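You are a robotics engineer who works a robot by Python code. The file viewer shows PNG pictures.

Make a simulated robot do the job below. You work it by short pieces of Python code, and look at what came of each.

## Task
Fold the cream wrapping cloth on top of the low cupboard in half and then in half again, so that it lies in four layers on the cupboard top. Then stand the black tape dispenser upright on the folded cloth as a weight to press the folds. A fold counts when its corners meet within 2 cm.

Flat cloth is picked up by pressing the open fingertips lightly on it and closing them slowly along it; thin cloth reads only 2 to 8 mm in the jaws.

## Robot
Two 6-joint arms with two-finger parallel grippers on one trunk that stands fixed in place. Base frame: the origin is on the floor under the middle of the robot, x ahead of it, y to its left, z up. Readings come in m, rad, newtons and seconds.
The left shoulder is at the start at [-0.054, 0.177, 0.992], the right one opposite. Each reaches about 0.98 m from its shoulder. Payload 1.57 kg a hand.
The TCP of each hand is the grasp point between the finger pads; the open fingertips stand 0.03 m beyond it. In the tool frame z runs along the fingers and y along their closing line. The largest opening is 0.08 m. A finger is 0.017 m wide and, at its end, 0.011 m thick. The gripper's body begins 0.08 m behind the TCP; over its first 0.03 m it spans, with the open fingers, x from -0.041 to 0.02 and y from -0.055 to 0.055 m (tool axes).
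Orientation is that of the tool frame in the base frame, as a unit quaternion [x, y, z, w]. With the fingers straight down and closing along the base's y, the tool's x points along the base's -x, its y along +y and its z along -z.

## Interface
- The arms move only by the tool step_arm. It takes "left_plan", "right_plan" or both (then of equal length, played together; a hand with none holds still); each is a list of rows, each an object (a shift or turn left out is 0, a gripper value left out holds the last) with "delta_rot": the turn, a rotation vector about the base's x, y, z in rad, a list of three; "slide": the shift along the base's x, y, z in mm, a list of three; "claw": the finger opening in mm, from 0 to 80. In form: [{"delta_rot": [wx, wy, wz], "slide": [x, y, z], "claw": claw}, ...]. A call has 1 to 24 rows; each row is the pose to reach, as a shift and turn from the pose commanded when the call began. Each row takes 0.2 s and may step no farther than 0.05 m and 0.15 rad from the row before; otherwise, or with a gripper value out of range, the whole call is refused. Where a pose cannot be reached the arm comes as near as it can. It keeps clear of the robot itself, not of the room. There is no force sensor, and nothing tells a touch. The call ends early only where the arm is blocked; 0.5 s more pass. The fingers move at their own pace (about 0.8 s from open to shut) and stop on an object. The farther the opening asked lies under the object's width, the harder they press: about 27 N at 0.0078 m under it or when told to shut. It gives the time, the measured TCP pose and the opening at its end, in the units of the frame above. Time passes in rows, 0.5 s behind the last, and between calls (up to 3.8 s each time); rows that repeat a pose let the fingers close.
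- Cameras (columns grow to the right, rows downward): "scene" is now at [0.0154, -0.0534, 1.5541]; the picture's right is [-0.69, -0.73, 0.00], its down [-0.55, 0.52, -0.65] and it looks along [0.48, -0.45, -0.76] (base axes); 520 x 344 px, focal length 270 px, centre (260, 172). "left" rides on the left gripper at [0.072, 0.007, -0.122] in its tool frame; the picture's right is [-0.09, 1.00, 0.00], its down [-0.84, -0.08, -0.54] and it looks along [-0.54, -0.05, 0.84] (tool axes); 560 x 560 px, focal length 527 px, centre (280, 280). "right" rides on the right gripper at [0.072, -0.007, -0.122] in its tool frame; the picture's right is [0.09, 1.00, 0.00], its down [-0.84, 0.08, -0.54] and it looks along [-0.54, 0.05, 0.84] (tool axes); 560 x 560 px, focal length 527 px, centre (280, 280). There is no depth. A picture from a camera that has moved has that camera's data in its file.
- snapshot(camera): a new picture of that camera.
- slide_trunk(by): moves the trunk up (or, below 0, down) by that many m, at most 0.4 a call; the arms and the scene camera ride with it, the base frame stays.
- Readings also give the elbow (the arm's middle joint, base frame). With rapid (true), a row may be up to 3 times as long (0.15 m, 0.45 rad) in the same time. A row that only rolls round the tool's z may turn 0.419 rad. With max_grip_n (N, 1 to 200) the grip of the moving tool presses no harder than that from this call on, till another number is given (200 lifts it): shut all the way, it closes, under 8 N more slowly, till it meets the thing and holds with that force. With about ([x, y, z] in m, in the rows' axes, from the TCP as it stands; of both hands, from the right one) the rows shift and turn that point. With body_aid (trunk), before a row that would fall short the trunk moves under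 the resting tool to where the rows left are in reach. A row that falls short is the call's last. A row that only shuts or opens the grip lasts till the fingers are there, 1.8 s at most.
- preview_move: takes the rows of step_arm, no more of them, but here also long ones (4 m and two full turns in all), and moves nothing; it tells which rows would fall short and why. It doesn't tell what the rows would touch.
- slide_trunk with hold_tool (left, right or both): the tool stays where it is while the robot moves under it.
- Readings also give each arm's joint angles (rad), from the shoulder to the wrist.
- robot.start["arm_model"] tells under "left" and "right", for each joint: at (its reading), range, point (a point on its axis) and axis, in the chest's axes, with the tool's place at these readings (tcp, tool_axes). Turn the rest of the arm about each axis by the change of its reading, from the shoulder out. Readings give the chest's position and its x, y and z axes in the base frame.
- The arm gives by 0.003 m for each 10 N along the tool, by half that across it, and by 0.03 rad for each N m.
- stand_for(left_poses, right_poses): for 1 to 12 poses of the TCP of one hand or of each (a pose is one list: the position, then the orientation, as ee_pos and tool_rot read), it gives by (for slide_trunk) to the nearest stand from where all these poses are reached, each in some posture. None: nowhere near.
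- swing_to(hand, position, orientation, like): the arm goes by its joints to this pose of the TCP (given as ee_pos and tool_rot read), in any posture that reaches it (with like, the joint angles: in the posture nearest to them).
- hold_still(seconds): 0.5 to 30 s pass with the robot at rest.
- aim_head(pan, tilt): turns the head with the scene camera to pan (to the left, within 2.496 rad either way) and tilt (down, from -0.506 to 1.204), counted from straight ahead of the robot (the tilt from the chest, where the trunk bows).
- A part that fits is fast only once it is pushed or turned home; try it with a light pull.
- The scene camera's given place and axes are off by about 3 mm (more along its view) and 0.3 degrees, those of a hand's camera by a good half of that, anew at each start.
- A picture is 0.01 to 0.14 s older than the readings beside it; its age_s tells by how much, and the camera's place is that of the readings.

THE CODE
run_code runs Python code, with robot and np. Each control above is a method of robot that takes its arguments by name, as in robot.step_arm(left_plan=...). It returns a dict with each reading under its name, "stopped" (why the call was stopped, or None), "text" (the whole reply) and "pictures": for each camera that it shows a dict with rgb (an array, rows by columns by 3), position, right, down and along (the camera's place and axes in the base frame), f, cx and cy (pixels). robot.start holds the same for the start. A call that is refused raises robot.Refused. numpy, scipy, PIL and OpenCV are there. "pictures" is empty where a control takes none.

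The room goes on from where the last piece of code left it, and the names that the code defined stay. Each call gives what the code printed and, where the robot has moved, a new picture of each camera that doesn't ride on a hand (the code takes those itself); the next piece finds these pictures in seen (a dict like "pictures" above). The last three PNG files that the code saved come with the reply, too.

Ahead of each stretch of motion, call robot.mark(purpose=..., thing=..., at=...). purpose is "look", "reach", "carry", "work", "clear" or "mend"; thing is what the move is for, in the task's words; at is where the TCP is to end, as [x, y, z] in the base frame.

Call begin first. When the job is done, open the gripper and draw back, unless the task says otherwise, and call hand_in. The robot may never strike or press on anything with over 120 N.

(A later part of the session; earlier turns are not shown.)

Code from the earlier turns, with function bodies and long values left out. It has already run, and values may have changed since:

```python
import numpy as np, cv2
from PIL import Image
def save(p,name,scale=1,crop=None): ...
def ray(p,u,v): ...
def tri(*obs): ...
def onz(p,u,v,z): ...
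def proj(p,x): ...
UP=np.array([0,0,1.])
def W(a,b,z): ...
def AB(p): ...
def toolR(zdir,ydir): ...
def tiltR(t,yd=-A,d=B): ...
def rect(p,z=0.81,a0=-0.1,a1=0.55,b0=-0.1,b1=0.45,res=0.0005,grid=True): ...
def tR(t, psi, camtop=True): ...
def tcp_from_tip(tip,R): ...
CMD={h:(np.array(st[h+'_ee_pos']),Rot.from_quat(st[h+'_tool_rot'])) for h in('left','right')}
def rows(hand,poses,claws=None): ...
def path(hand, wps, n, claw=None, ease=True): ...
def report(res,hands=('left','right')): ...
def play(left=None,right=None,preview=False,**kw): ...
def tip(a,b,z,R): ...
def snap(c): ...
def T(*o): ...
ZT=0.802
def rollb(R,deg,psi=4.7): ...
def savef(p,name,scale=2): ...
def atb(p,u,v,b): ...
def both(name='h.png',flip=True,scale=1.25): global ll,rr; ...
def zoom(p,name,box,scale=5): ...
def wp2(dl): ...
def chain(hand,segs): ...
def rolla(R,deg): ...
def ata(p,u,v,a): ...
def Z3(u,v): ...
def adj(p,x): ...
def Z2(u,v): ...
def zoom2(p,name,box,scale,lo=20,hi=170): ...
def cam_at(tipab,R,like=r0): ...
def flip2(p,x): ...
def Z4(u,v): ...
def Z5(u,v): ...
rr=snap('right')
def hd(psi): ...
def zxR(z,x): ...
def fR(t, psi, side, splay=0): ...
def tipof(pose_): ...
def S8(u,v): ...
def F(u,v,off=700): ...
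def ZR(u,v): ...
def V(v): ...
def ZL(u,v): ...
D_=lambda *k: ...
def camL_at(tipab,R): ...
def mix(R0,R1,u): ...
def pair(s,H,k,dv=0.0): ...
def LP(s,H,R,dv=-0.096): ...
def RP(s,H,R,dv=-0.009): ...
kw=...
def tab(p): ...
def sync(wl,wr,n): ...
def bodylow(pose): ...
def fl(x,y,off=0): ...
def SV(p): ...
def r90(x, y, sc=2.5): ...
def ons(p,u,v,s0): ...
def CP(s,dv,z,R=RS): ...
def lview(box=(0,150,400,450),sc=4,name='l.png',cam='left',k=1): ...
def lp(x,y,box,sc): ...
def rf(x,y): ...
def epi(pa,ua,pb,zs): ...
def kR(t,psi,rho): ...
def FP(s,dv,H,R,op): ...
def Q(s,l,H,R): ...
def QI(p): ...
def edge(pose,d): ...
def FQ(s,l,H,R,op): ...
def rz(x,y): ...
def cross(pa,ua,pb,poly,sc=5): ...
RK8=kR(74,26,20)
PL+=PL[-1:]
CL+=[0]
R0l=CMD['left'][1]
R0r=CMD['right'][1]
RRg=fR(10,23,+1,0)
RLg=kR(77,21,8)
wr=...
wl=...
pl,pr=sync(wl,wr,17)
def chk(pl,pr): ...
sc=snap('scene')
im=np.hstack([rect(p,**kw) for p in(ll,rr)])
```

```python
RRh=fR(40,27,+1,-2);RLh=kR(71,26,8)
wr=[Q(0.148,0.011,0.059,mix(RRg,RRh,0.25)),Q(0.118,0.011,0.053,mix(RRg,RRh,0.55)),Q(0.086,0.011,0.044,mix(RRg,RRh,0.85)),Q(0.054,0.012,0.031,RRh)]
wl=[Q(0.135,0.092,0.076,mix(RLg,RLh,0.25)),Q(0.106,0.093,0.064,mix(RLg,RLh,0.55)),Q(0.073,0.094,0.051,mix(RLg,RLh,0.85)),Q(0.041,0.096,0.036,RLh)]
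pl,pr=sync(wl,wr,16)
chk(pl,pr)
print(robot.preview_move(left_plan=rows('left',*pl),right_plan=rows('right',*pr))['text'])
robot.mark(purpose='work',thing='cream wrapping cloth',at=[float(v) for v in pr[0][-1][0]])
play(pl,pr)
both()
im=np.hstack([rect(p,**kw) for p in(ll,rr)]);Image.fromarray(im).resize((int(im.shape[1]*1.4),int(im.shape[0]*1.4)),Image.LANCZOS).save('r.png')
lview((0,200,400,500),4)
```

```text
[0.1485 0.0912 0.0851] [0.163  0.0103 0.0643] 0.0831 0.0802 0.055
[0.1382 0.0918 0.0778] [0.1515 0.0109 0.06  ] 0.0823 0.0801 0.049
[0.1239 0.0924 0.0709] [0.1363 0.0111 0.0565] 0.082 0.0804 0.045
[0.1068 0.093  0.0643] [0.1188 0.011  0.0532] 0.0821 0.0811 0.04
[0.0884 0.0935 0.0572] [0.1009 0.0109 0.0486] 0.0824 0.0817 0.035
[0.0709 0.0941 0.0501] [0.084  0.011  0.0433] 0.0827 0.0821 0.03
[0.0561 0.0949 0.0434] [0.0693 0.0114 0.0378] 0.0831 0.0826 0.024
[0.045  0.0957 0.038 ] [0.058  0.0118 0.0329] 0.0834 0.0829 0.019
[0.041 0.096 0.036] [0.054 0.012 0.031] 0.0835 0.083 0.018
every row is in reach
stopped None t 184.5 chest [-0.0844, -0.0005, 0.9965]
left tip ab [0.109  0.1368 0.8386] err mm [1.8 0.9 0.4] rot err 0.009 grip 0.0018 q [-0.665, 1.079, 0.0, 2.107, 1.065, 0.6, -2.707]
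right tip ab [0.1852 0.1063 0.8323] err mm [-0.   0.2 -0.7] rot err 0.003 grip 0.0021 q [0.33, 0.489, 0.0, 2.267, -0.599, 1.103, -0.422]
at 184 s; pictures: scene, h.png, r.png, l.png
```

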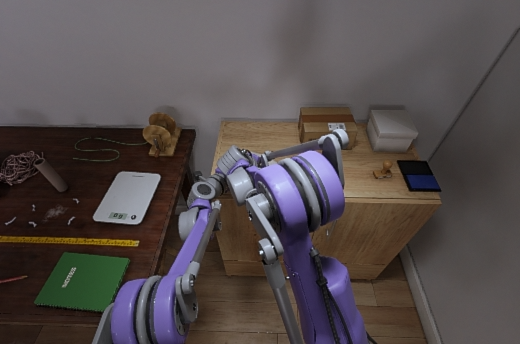

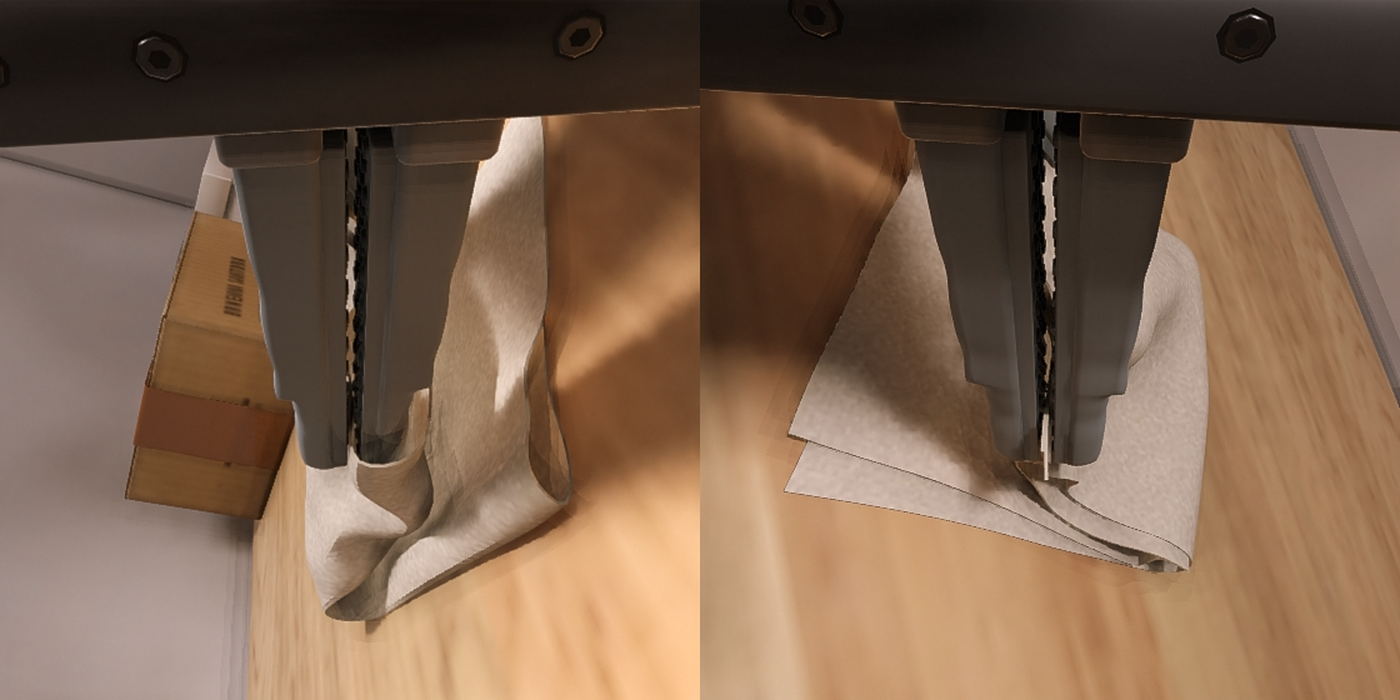

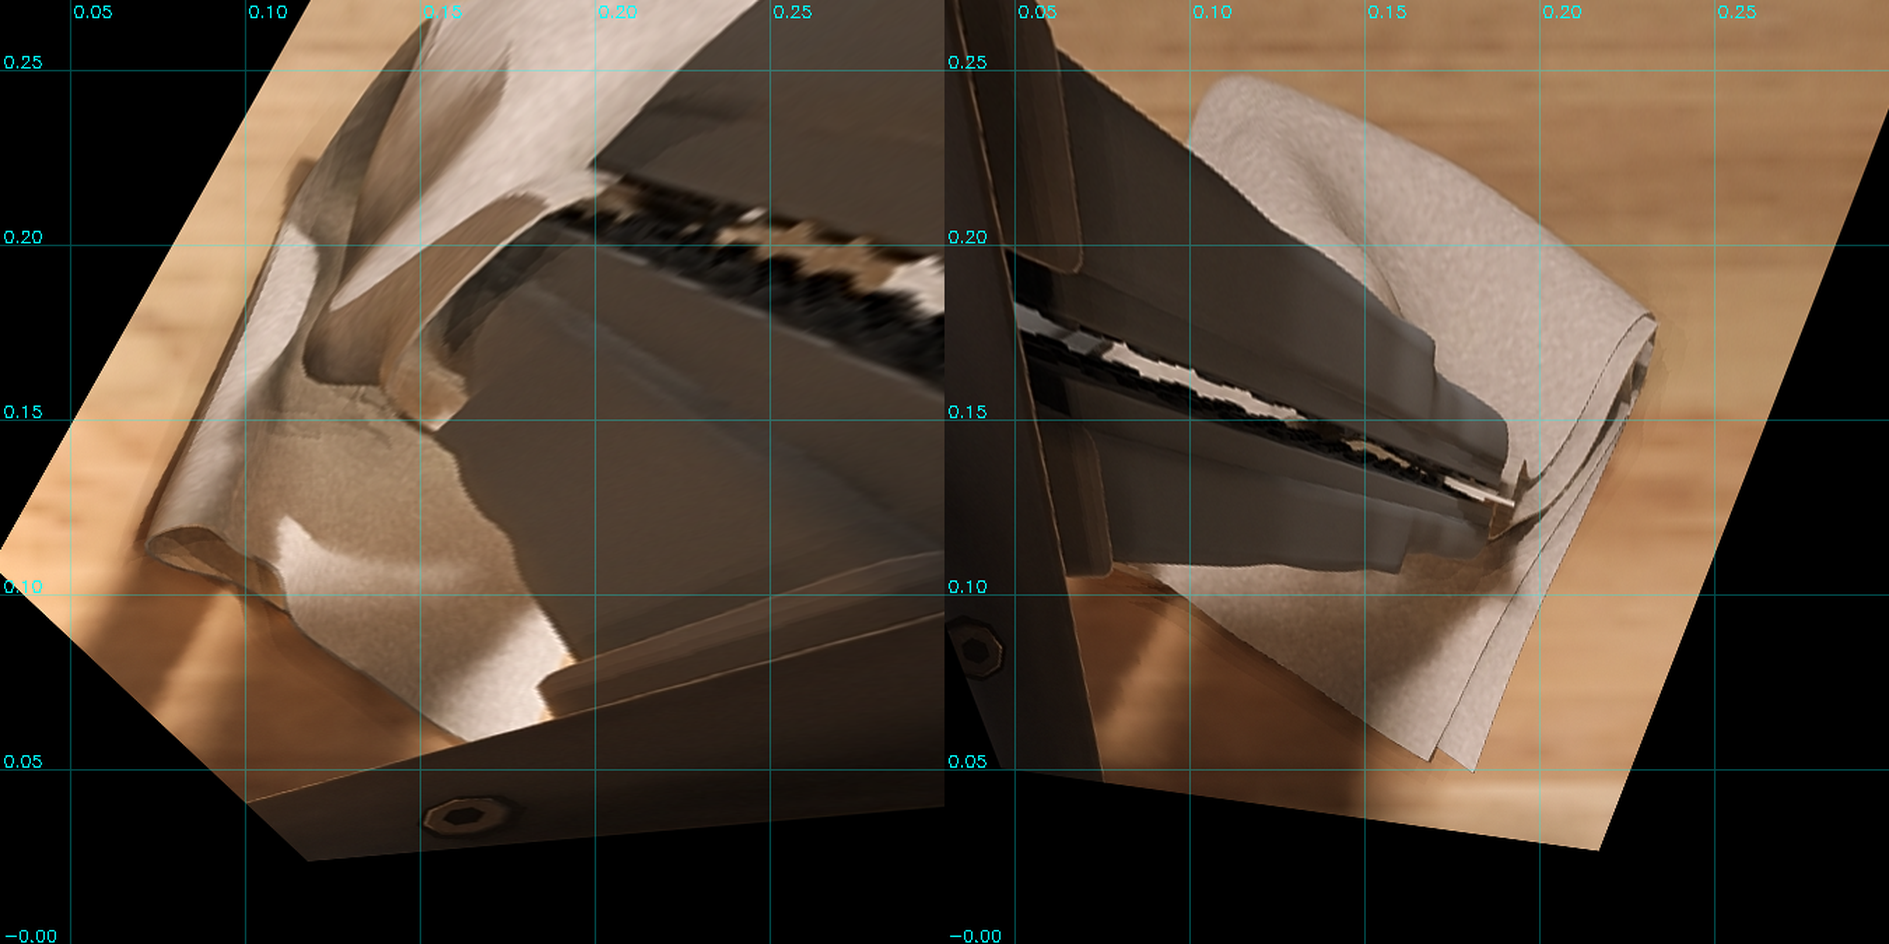

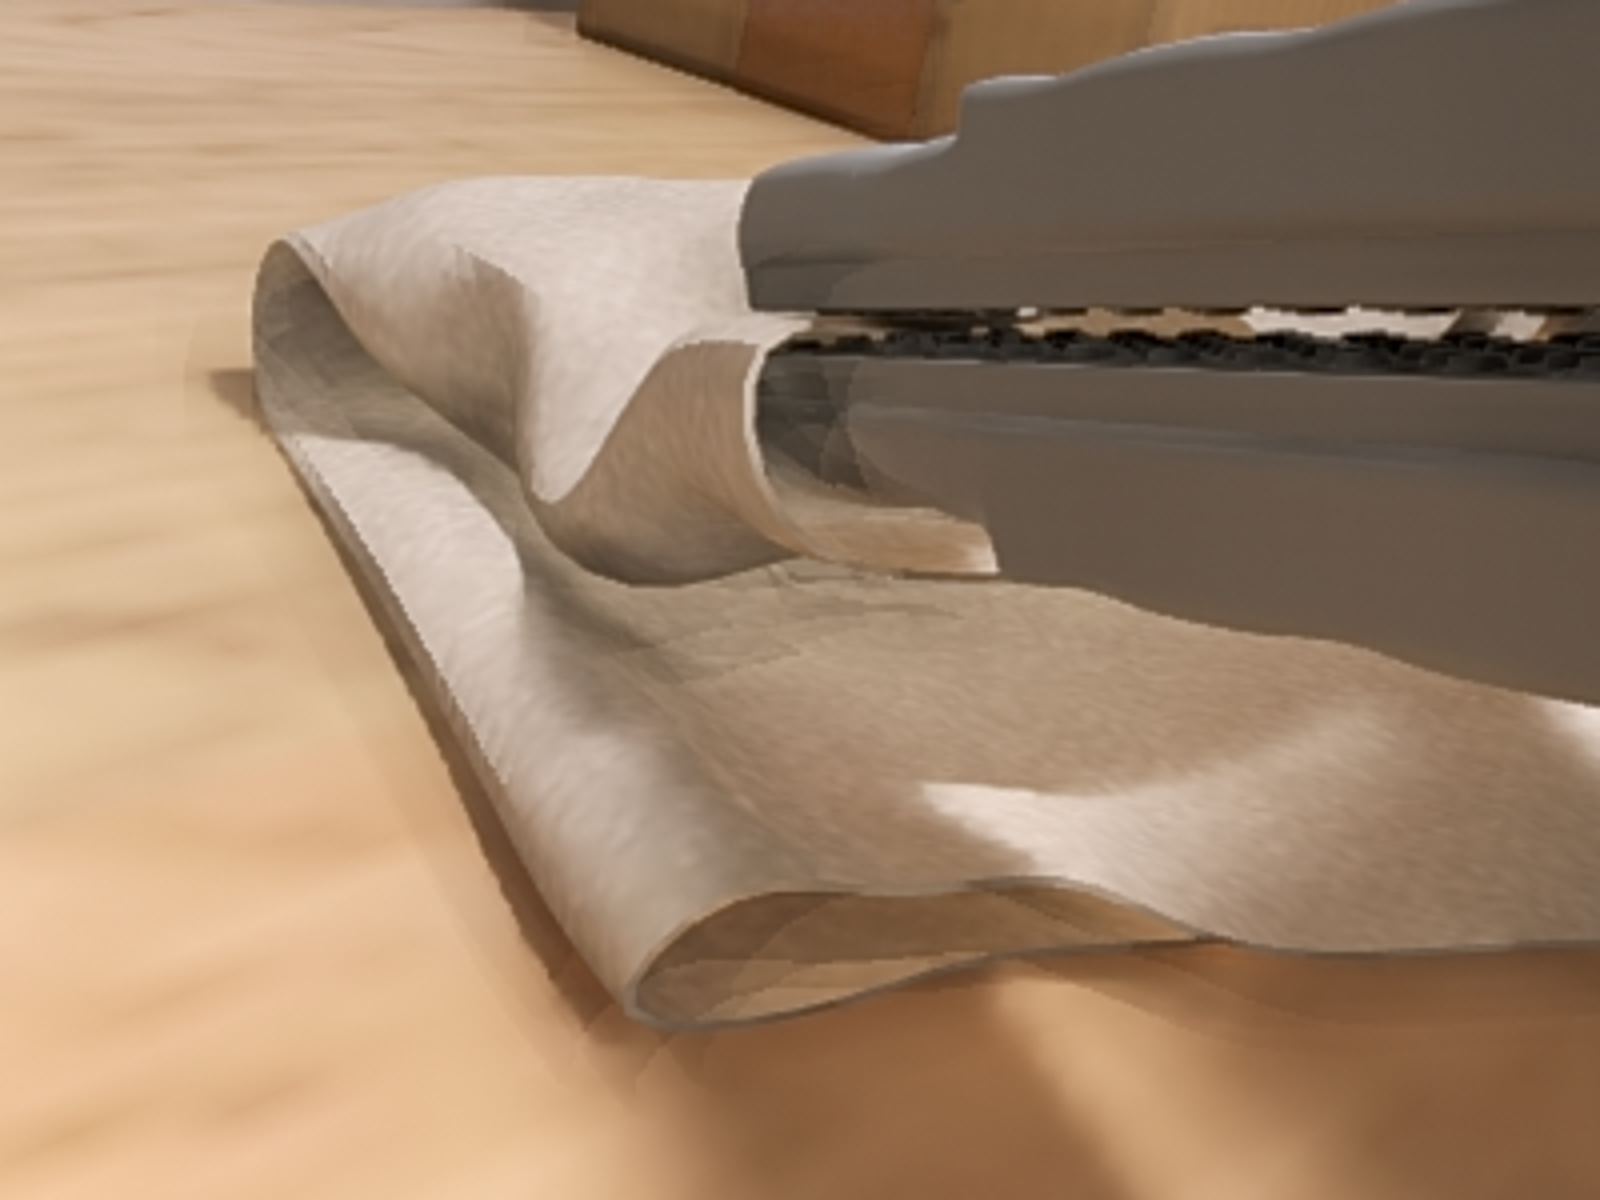

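```python
c1=AB(onz(rr,*fl(788,435,700),ZT+0.001));c2=AB(onz(rr,*fl(784,491,700),ZT));nm=AB(onz(ll,*lp(628,995,(0,200),4),ZT+0.003))
print(QI(c1),QI(c2),QI(nm))
RRi=fR(44,28,+1,-2);RLi=kR(68,26,4)
wr=[Q(0.0275,0.0135,0.017,RRi)];wl=[Q(0.016,0.099,0.023,RLi)]
pl,pr=sync(wl,wr,7);chk(pl,pr)
print(robot.preview_move(left_plan=rows('left',*pl),right_plan=rows('right',*pr))['text'])
robot.mark(purpose='work',thing='cream wrapping cloth',at=[float(v) for v in pr[0][-1][0]])
play(pl,pr)
both()
im=np.hstack([rect(p,**kw) for p in(ll,rr)]);Image.fromarray(im).resize((int(im.shape[1]*1.4),int(im.shape[0]*1.4)),Image.LANCZOS).save('r.png')
lview((0,180,360,420),5)
```

```text
[-0.0015  0.0069  0.001 ] [ 0.0023 -0.0058  0.    ] [0.0037 0.122  0.003 ]
[0.0386 0.0963 0.0347] [0.0514 0.0121 0.0296] 0.0837 0.0831 0.017
[0.0307 0.0972 0.0307] [0.0431 0.0126 0.0252] 0.0841 0.0834 0.015
[0.0221 0.0983 0.0261] [0.0339 0.0131 0.0204] 0.0847 0.0838 0.013
[0.016 0.099 0.023] [0.0275 0.0135 0.017 ] 0.085 0.0841 0.012
[0.016 0.099 0.023] [0.0275 0.0135 0.017 ] 0.085 0.0841 0.012
every row is in reach
stopped None t 186.4 chest [-0.0843, -0.0004, 0.9966]
left tip ab [0.0955 0.1146 0.8246] err mm [ 0.4  0.5 -0.2] rot err 0.005 grip 0.0018 q [-0.646, 1.033, 0.0, 2.152, 0.977, 0.637, -2.716]
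right tip ab [0.173  0.0815 0.8187] err mm [-0.7 -0.9 -0.3] rot err 0.003 grip 0.0021 q [0.26, 0.506, 0.0, 2.37, -0.703, 1.129, -0.316]
at 186 s; pictures: scene, h.png, r.png, l.png
```

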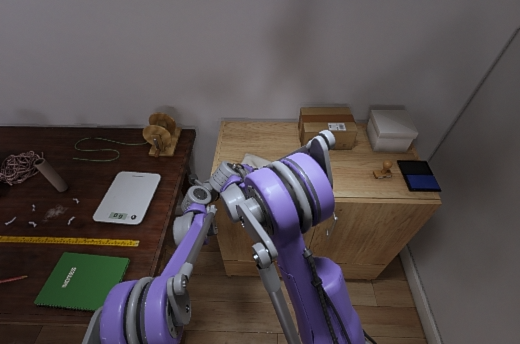

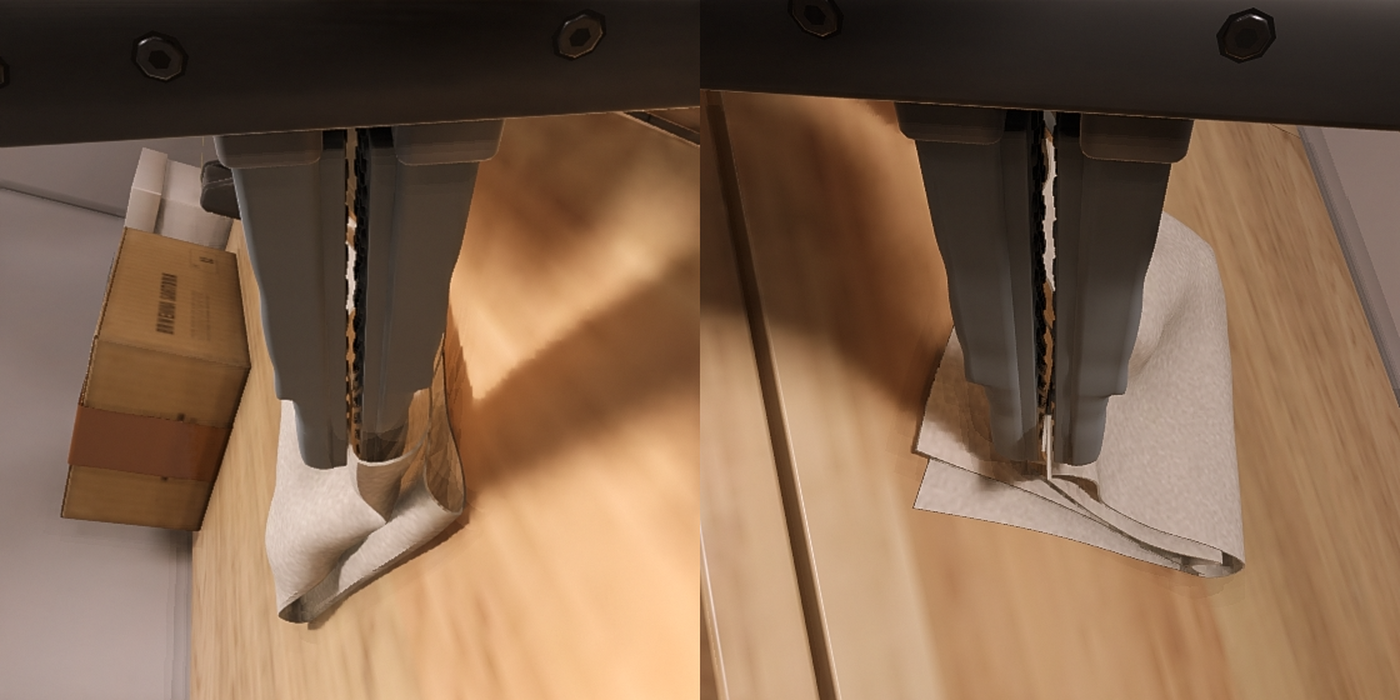

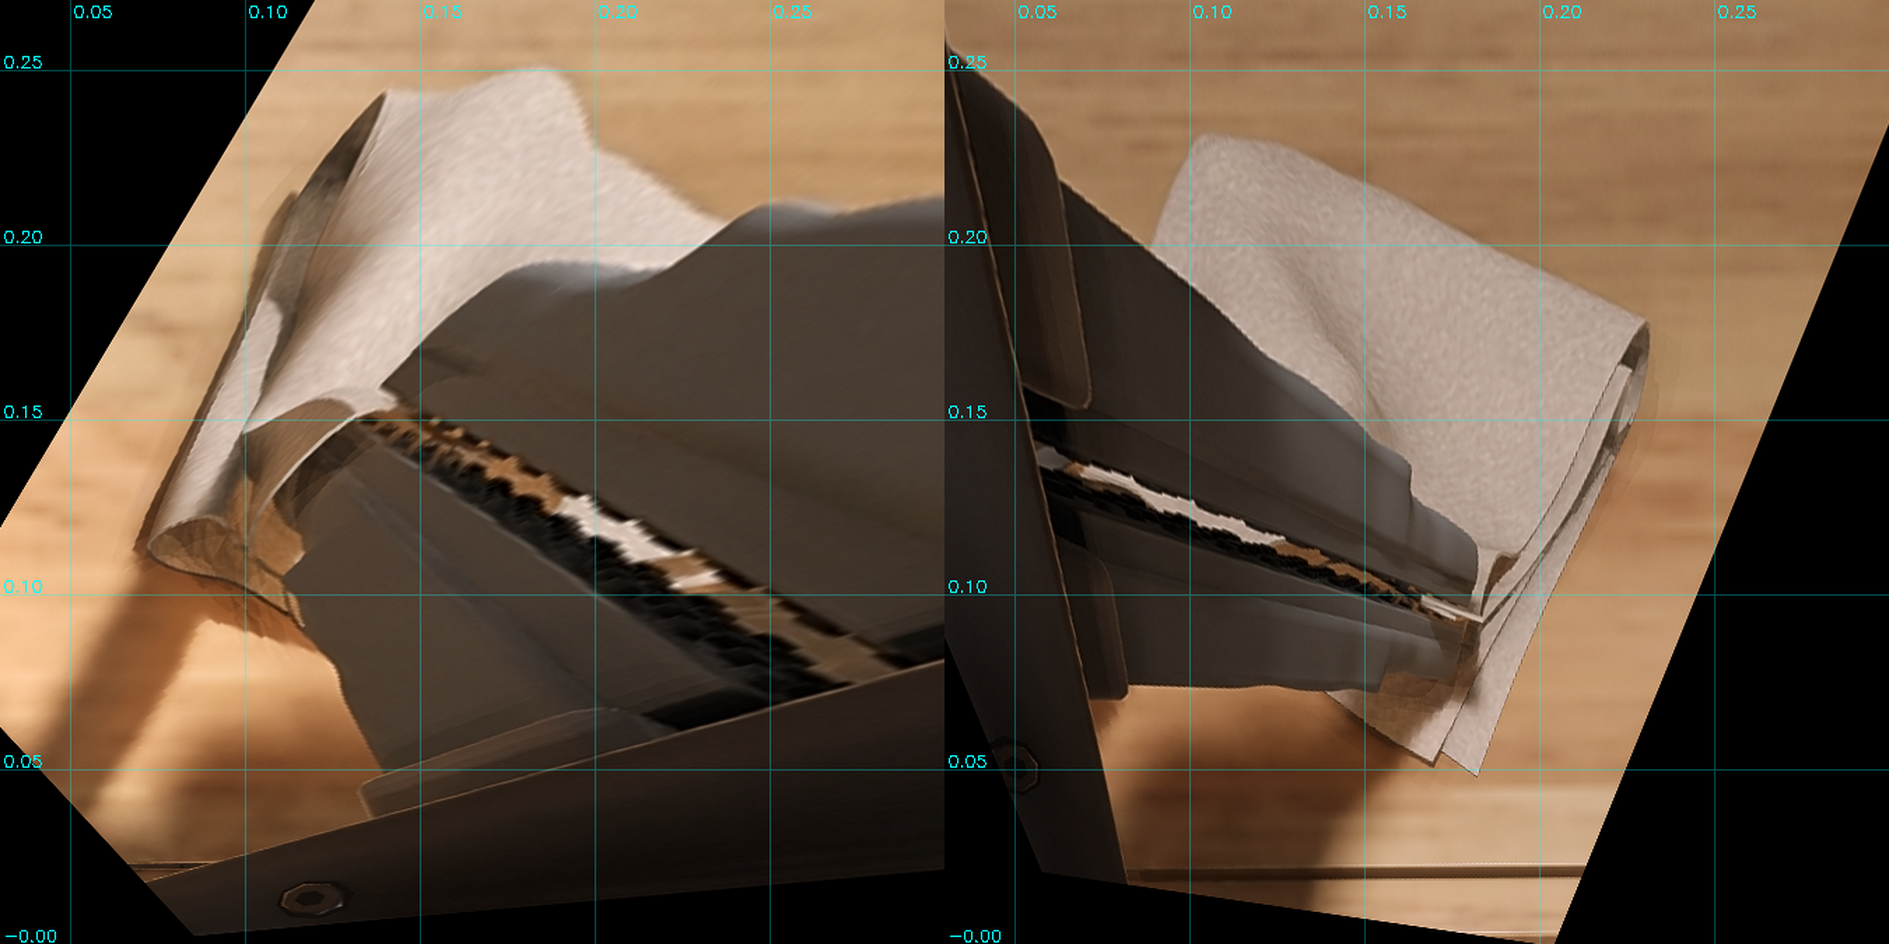

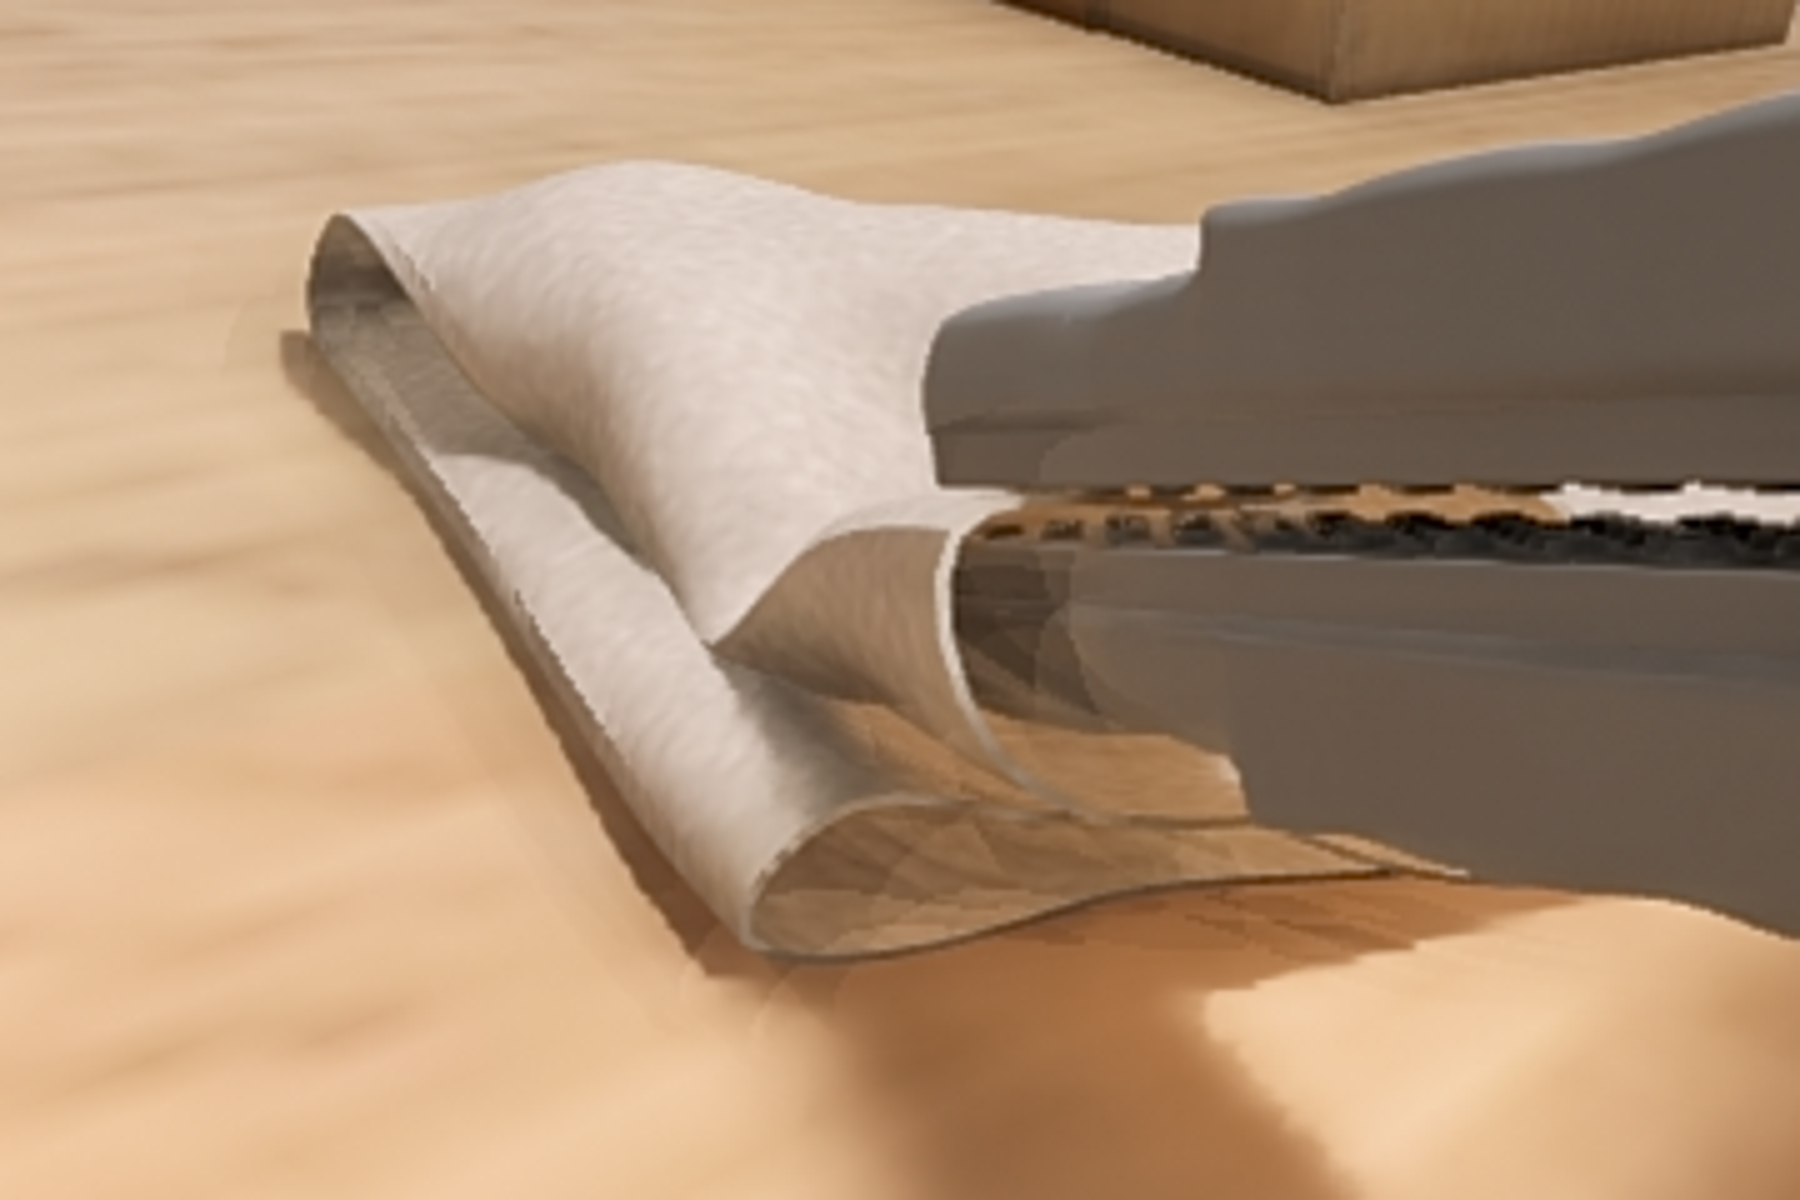

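```python
y=RLi.apply([0,1,0]);y*=np.sign(y[2]);p0=CMD['left'][0];back=-hd(24);rt=hd(114)
P,C=chain('left',[([(p0+0.006*y+0.002*rt,RLi)],3,12),([(p0+0.006*y+0.002*rt+0.018*back,RLi),(p0+0.006*y+0.06*back+0.03*UP-0.012*rt,RLi)],9,12)])
robot.mark(purpose='clear',thing='cream wrapping cloth',at=[float(v) for v in P[-1][0]])
play(left=(P,C))
both()
im=np.hstack([rect(p,**kw) for p in(ll,rr)]);Image.fromarray(im).resize((int(im.shape[1]*1.4),int(im.shape[0]*1.4)),Image.LANCZOS).save('r.png')
lview((0,180,360,420),5)
```

```text
stopped None t 189.1 chest [-0.0843, -0.0003, 0.9966]
left tip ab [0.0611 0.0671 0.8597] err mm [ 0.9  0.8 -0.7] rot err 0.005 grip 0.0124 q [-0.583, 0.859, 0.0, 2.206, 1.021, 0.689, -2.77]
right tip ab [0.1731 0.0815 0.8188] err mm [-0.6 -0.8 -0.2] rot err 0.003 grip 0.0021 q [0.26, 0.506, 0.0, 2.37, -0.703, 1.129, -0.316]
at 189 s; pictures: scene, h.png, r.png, l.png
```

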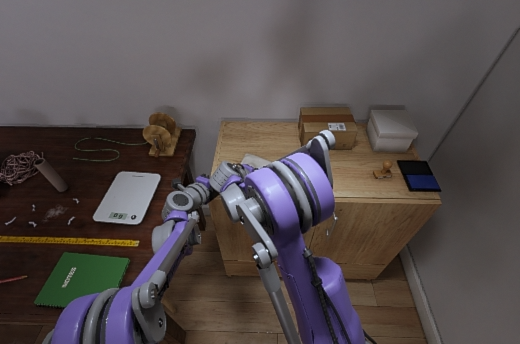

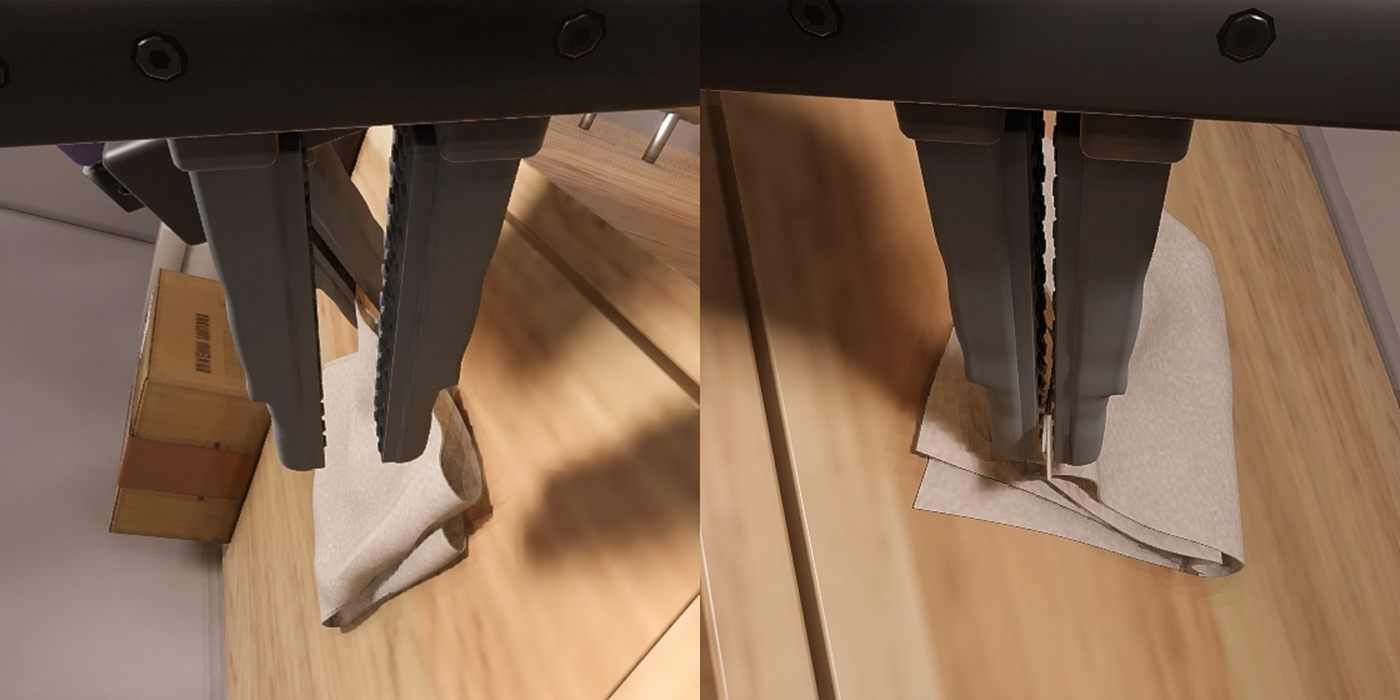

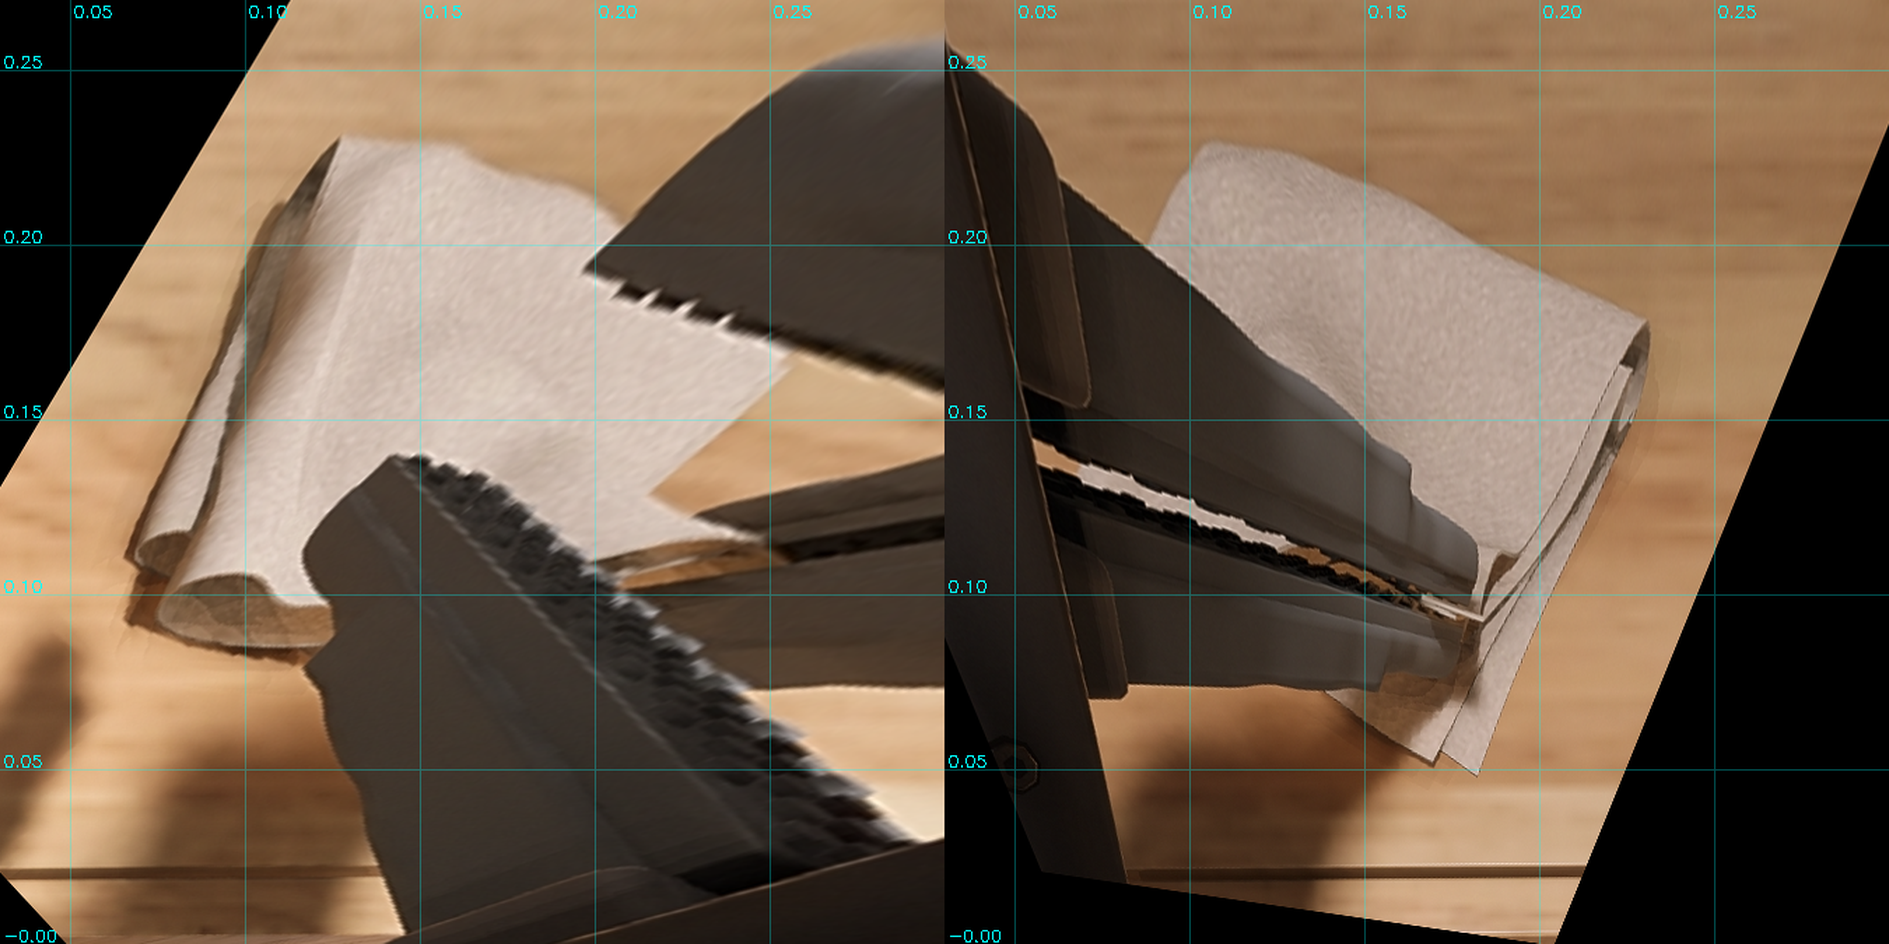

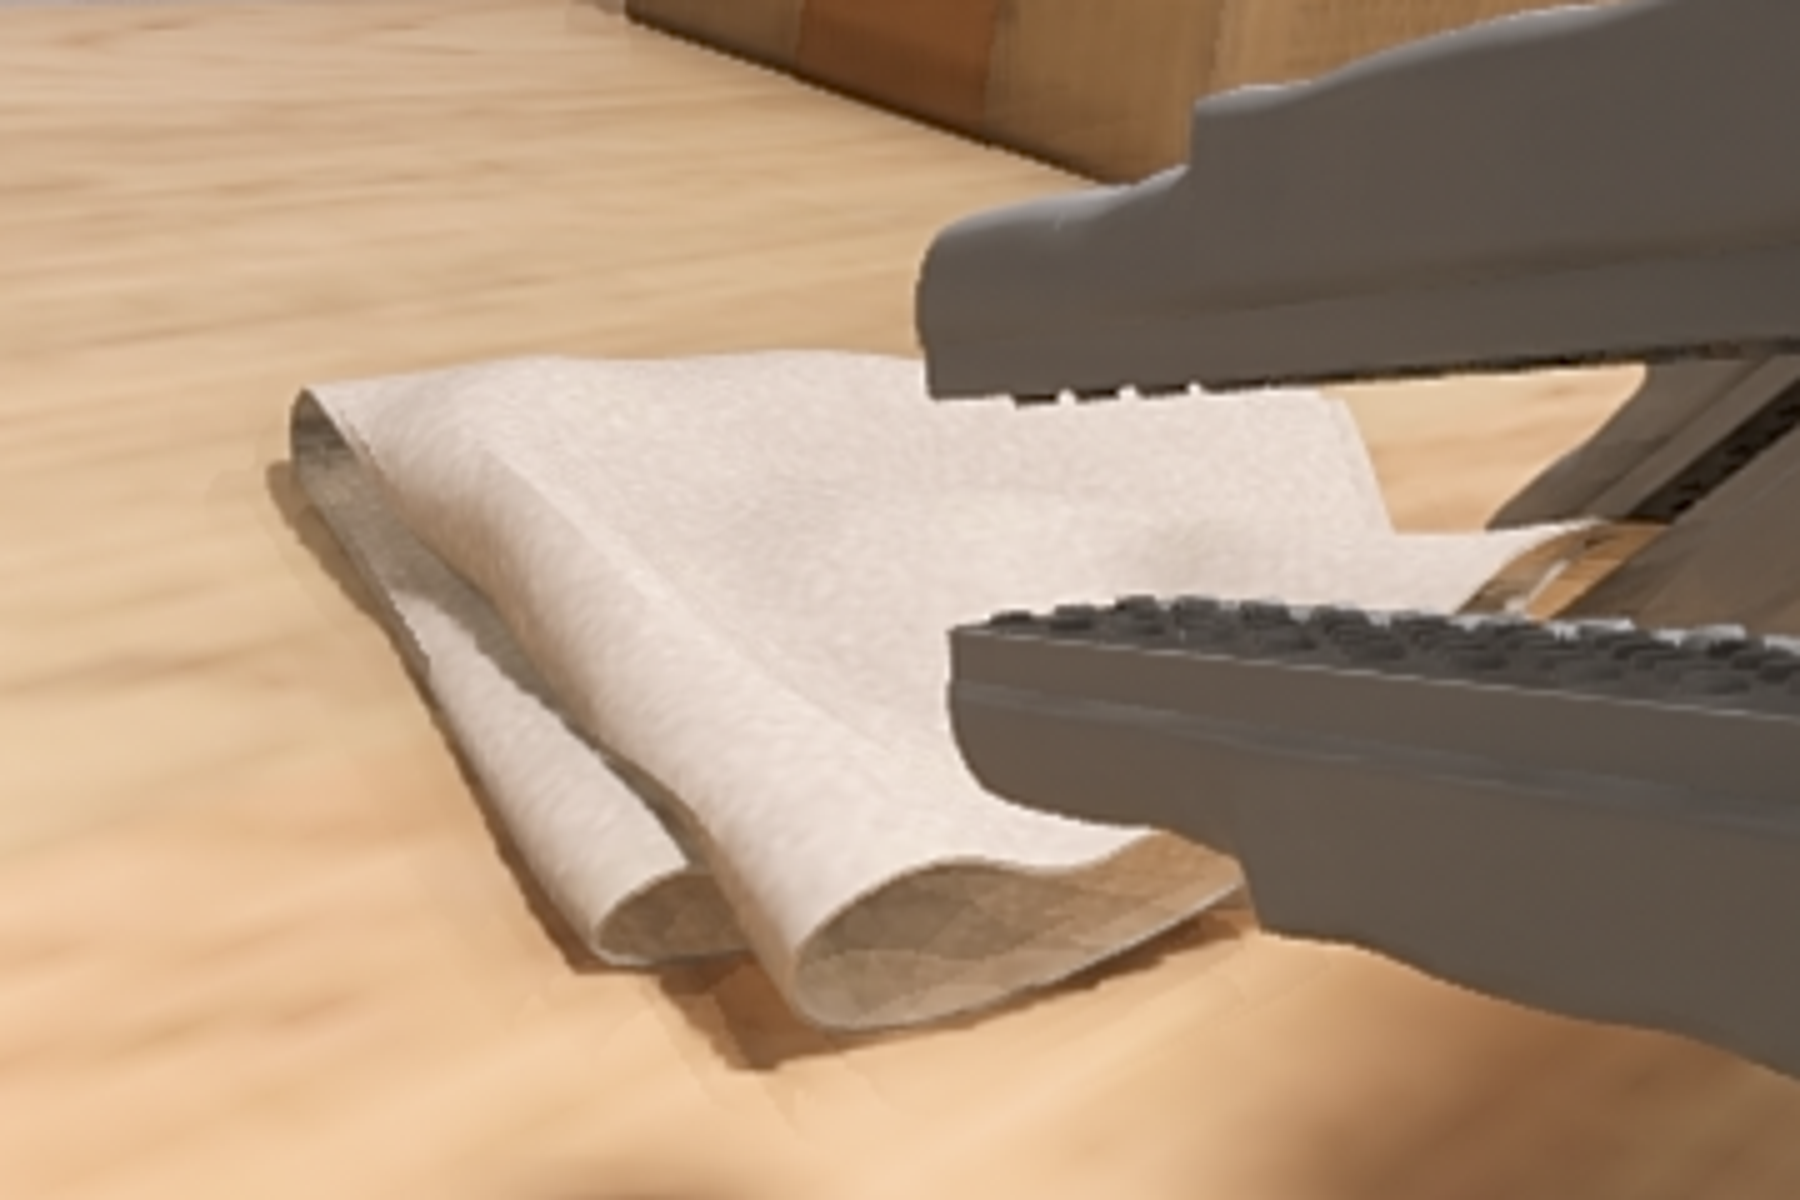

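```python
zr=RRi.apply([0,0,1]);p0=CMD['right'][0];hb=-hd(25)
RV=tR(4,24,False)
PR,CR=chain('right',[([(p0+0.004*UP+0.001*hb,RRi)],3,14),([(p0+0.004*UP+0.012*hb-0.034*zr,RRi)],6,14),([Q(-0.005,0.03,0.075,mix(RRi,RV,0.45)),Q(0.025,0.062,0.085,RV)],14,8)])
RLc=kR(66,35,4)
PL,CL=chain('left',[([tip(-0.005,0.0,0.915,RLc)],12,12),([tip(-0.005,0.0,0.915,RLc)],len(PR)-12,12)])
print(len(PR),max((b[1]*a[1].inv()).magnitude() for a,b in zip(PR[:-1],PR[1:])))
play((PL,CL),(PR,CR),preview=True)
```

```text
23 0.14379669657293648
every row is in reach
at 189 s; pictures: scene
```

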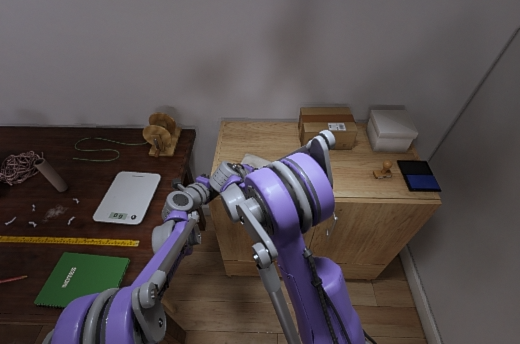

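```python
robot.mark(purpose='clear',thing='cream wrapping cloth',at=[float(v) for v in PR[-1][0]])
play((PL,None),(PR,CR))
both()
im=np.hstack([rect(p,**kw) for p in(ll,rr)]);Image.fromarray(im).resize((int(im.shape[1]*1.4),int(im.shape[0]*1.4)),Image.LANCZOS).save('r.png')
lview((0,180,360,420),5)
```

```text
stopped None t 194.1 chest [-0.0841, -0.0005, 0.9966]
left tip ab [-5.000e-03  1.000e-04  9.141e-01] err mm [-0.   0.1 -1. ] rot err 0.003 grip 0.0124 q [-0.417, 0.691, 0.0, 2.114, 1.098, 0.983, -2.946]
right tip ab [0.13   0.103  0.8874] err mm [-0.8 -1.2  0.4] rot err 0.008 grip 0.01 q [0.457, 0.562, 0.0, 1.792, 0.009, 1.391, 0.763]
at 194 s; pictures: scene, h.png, r.png, l.png
```

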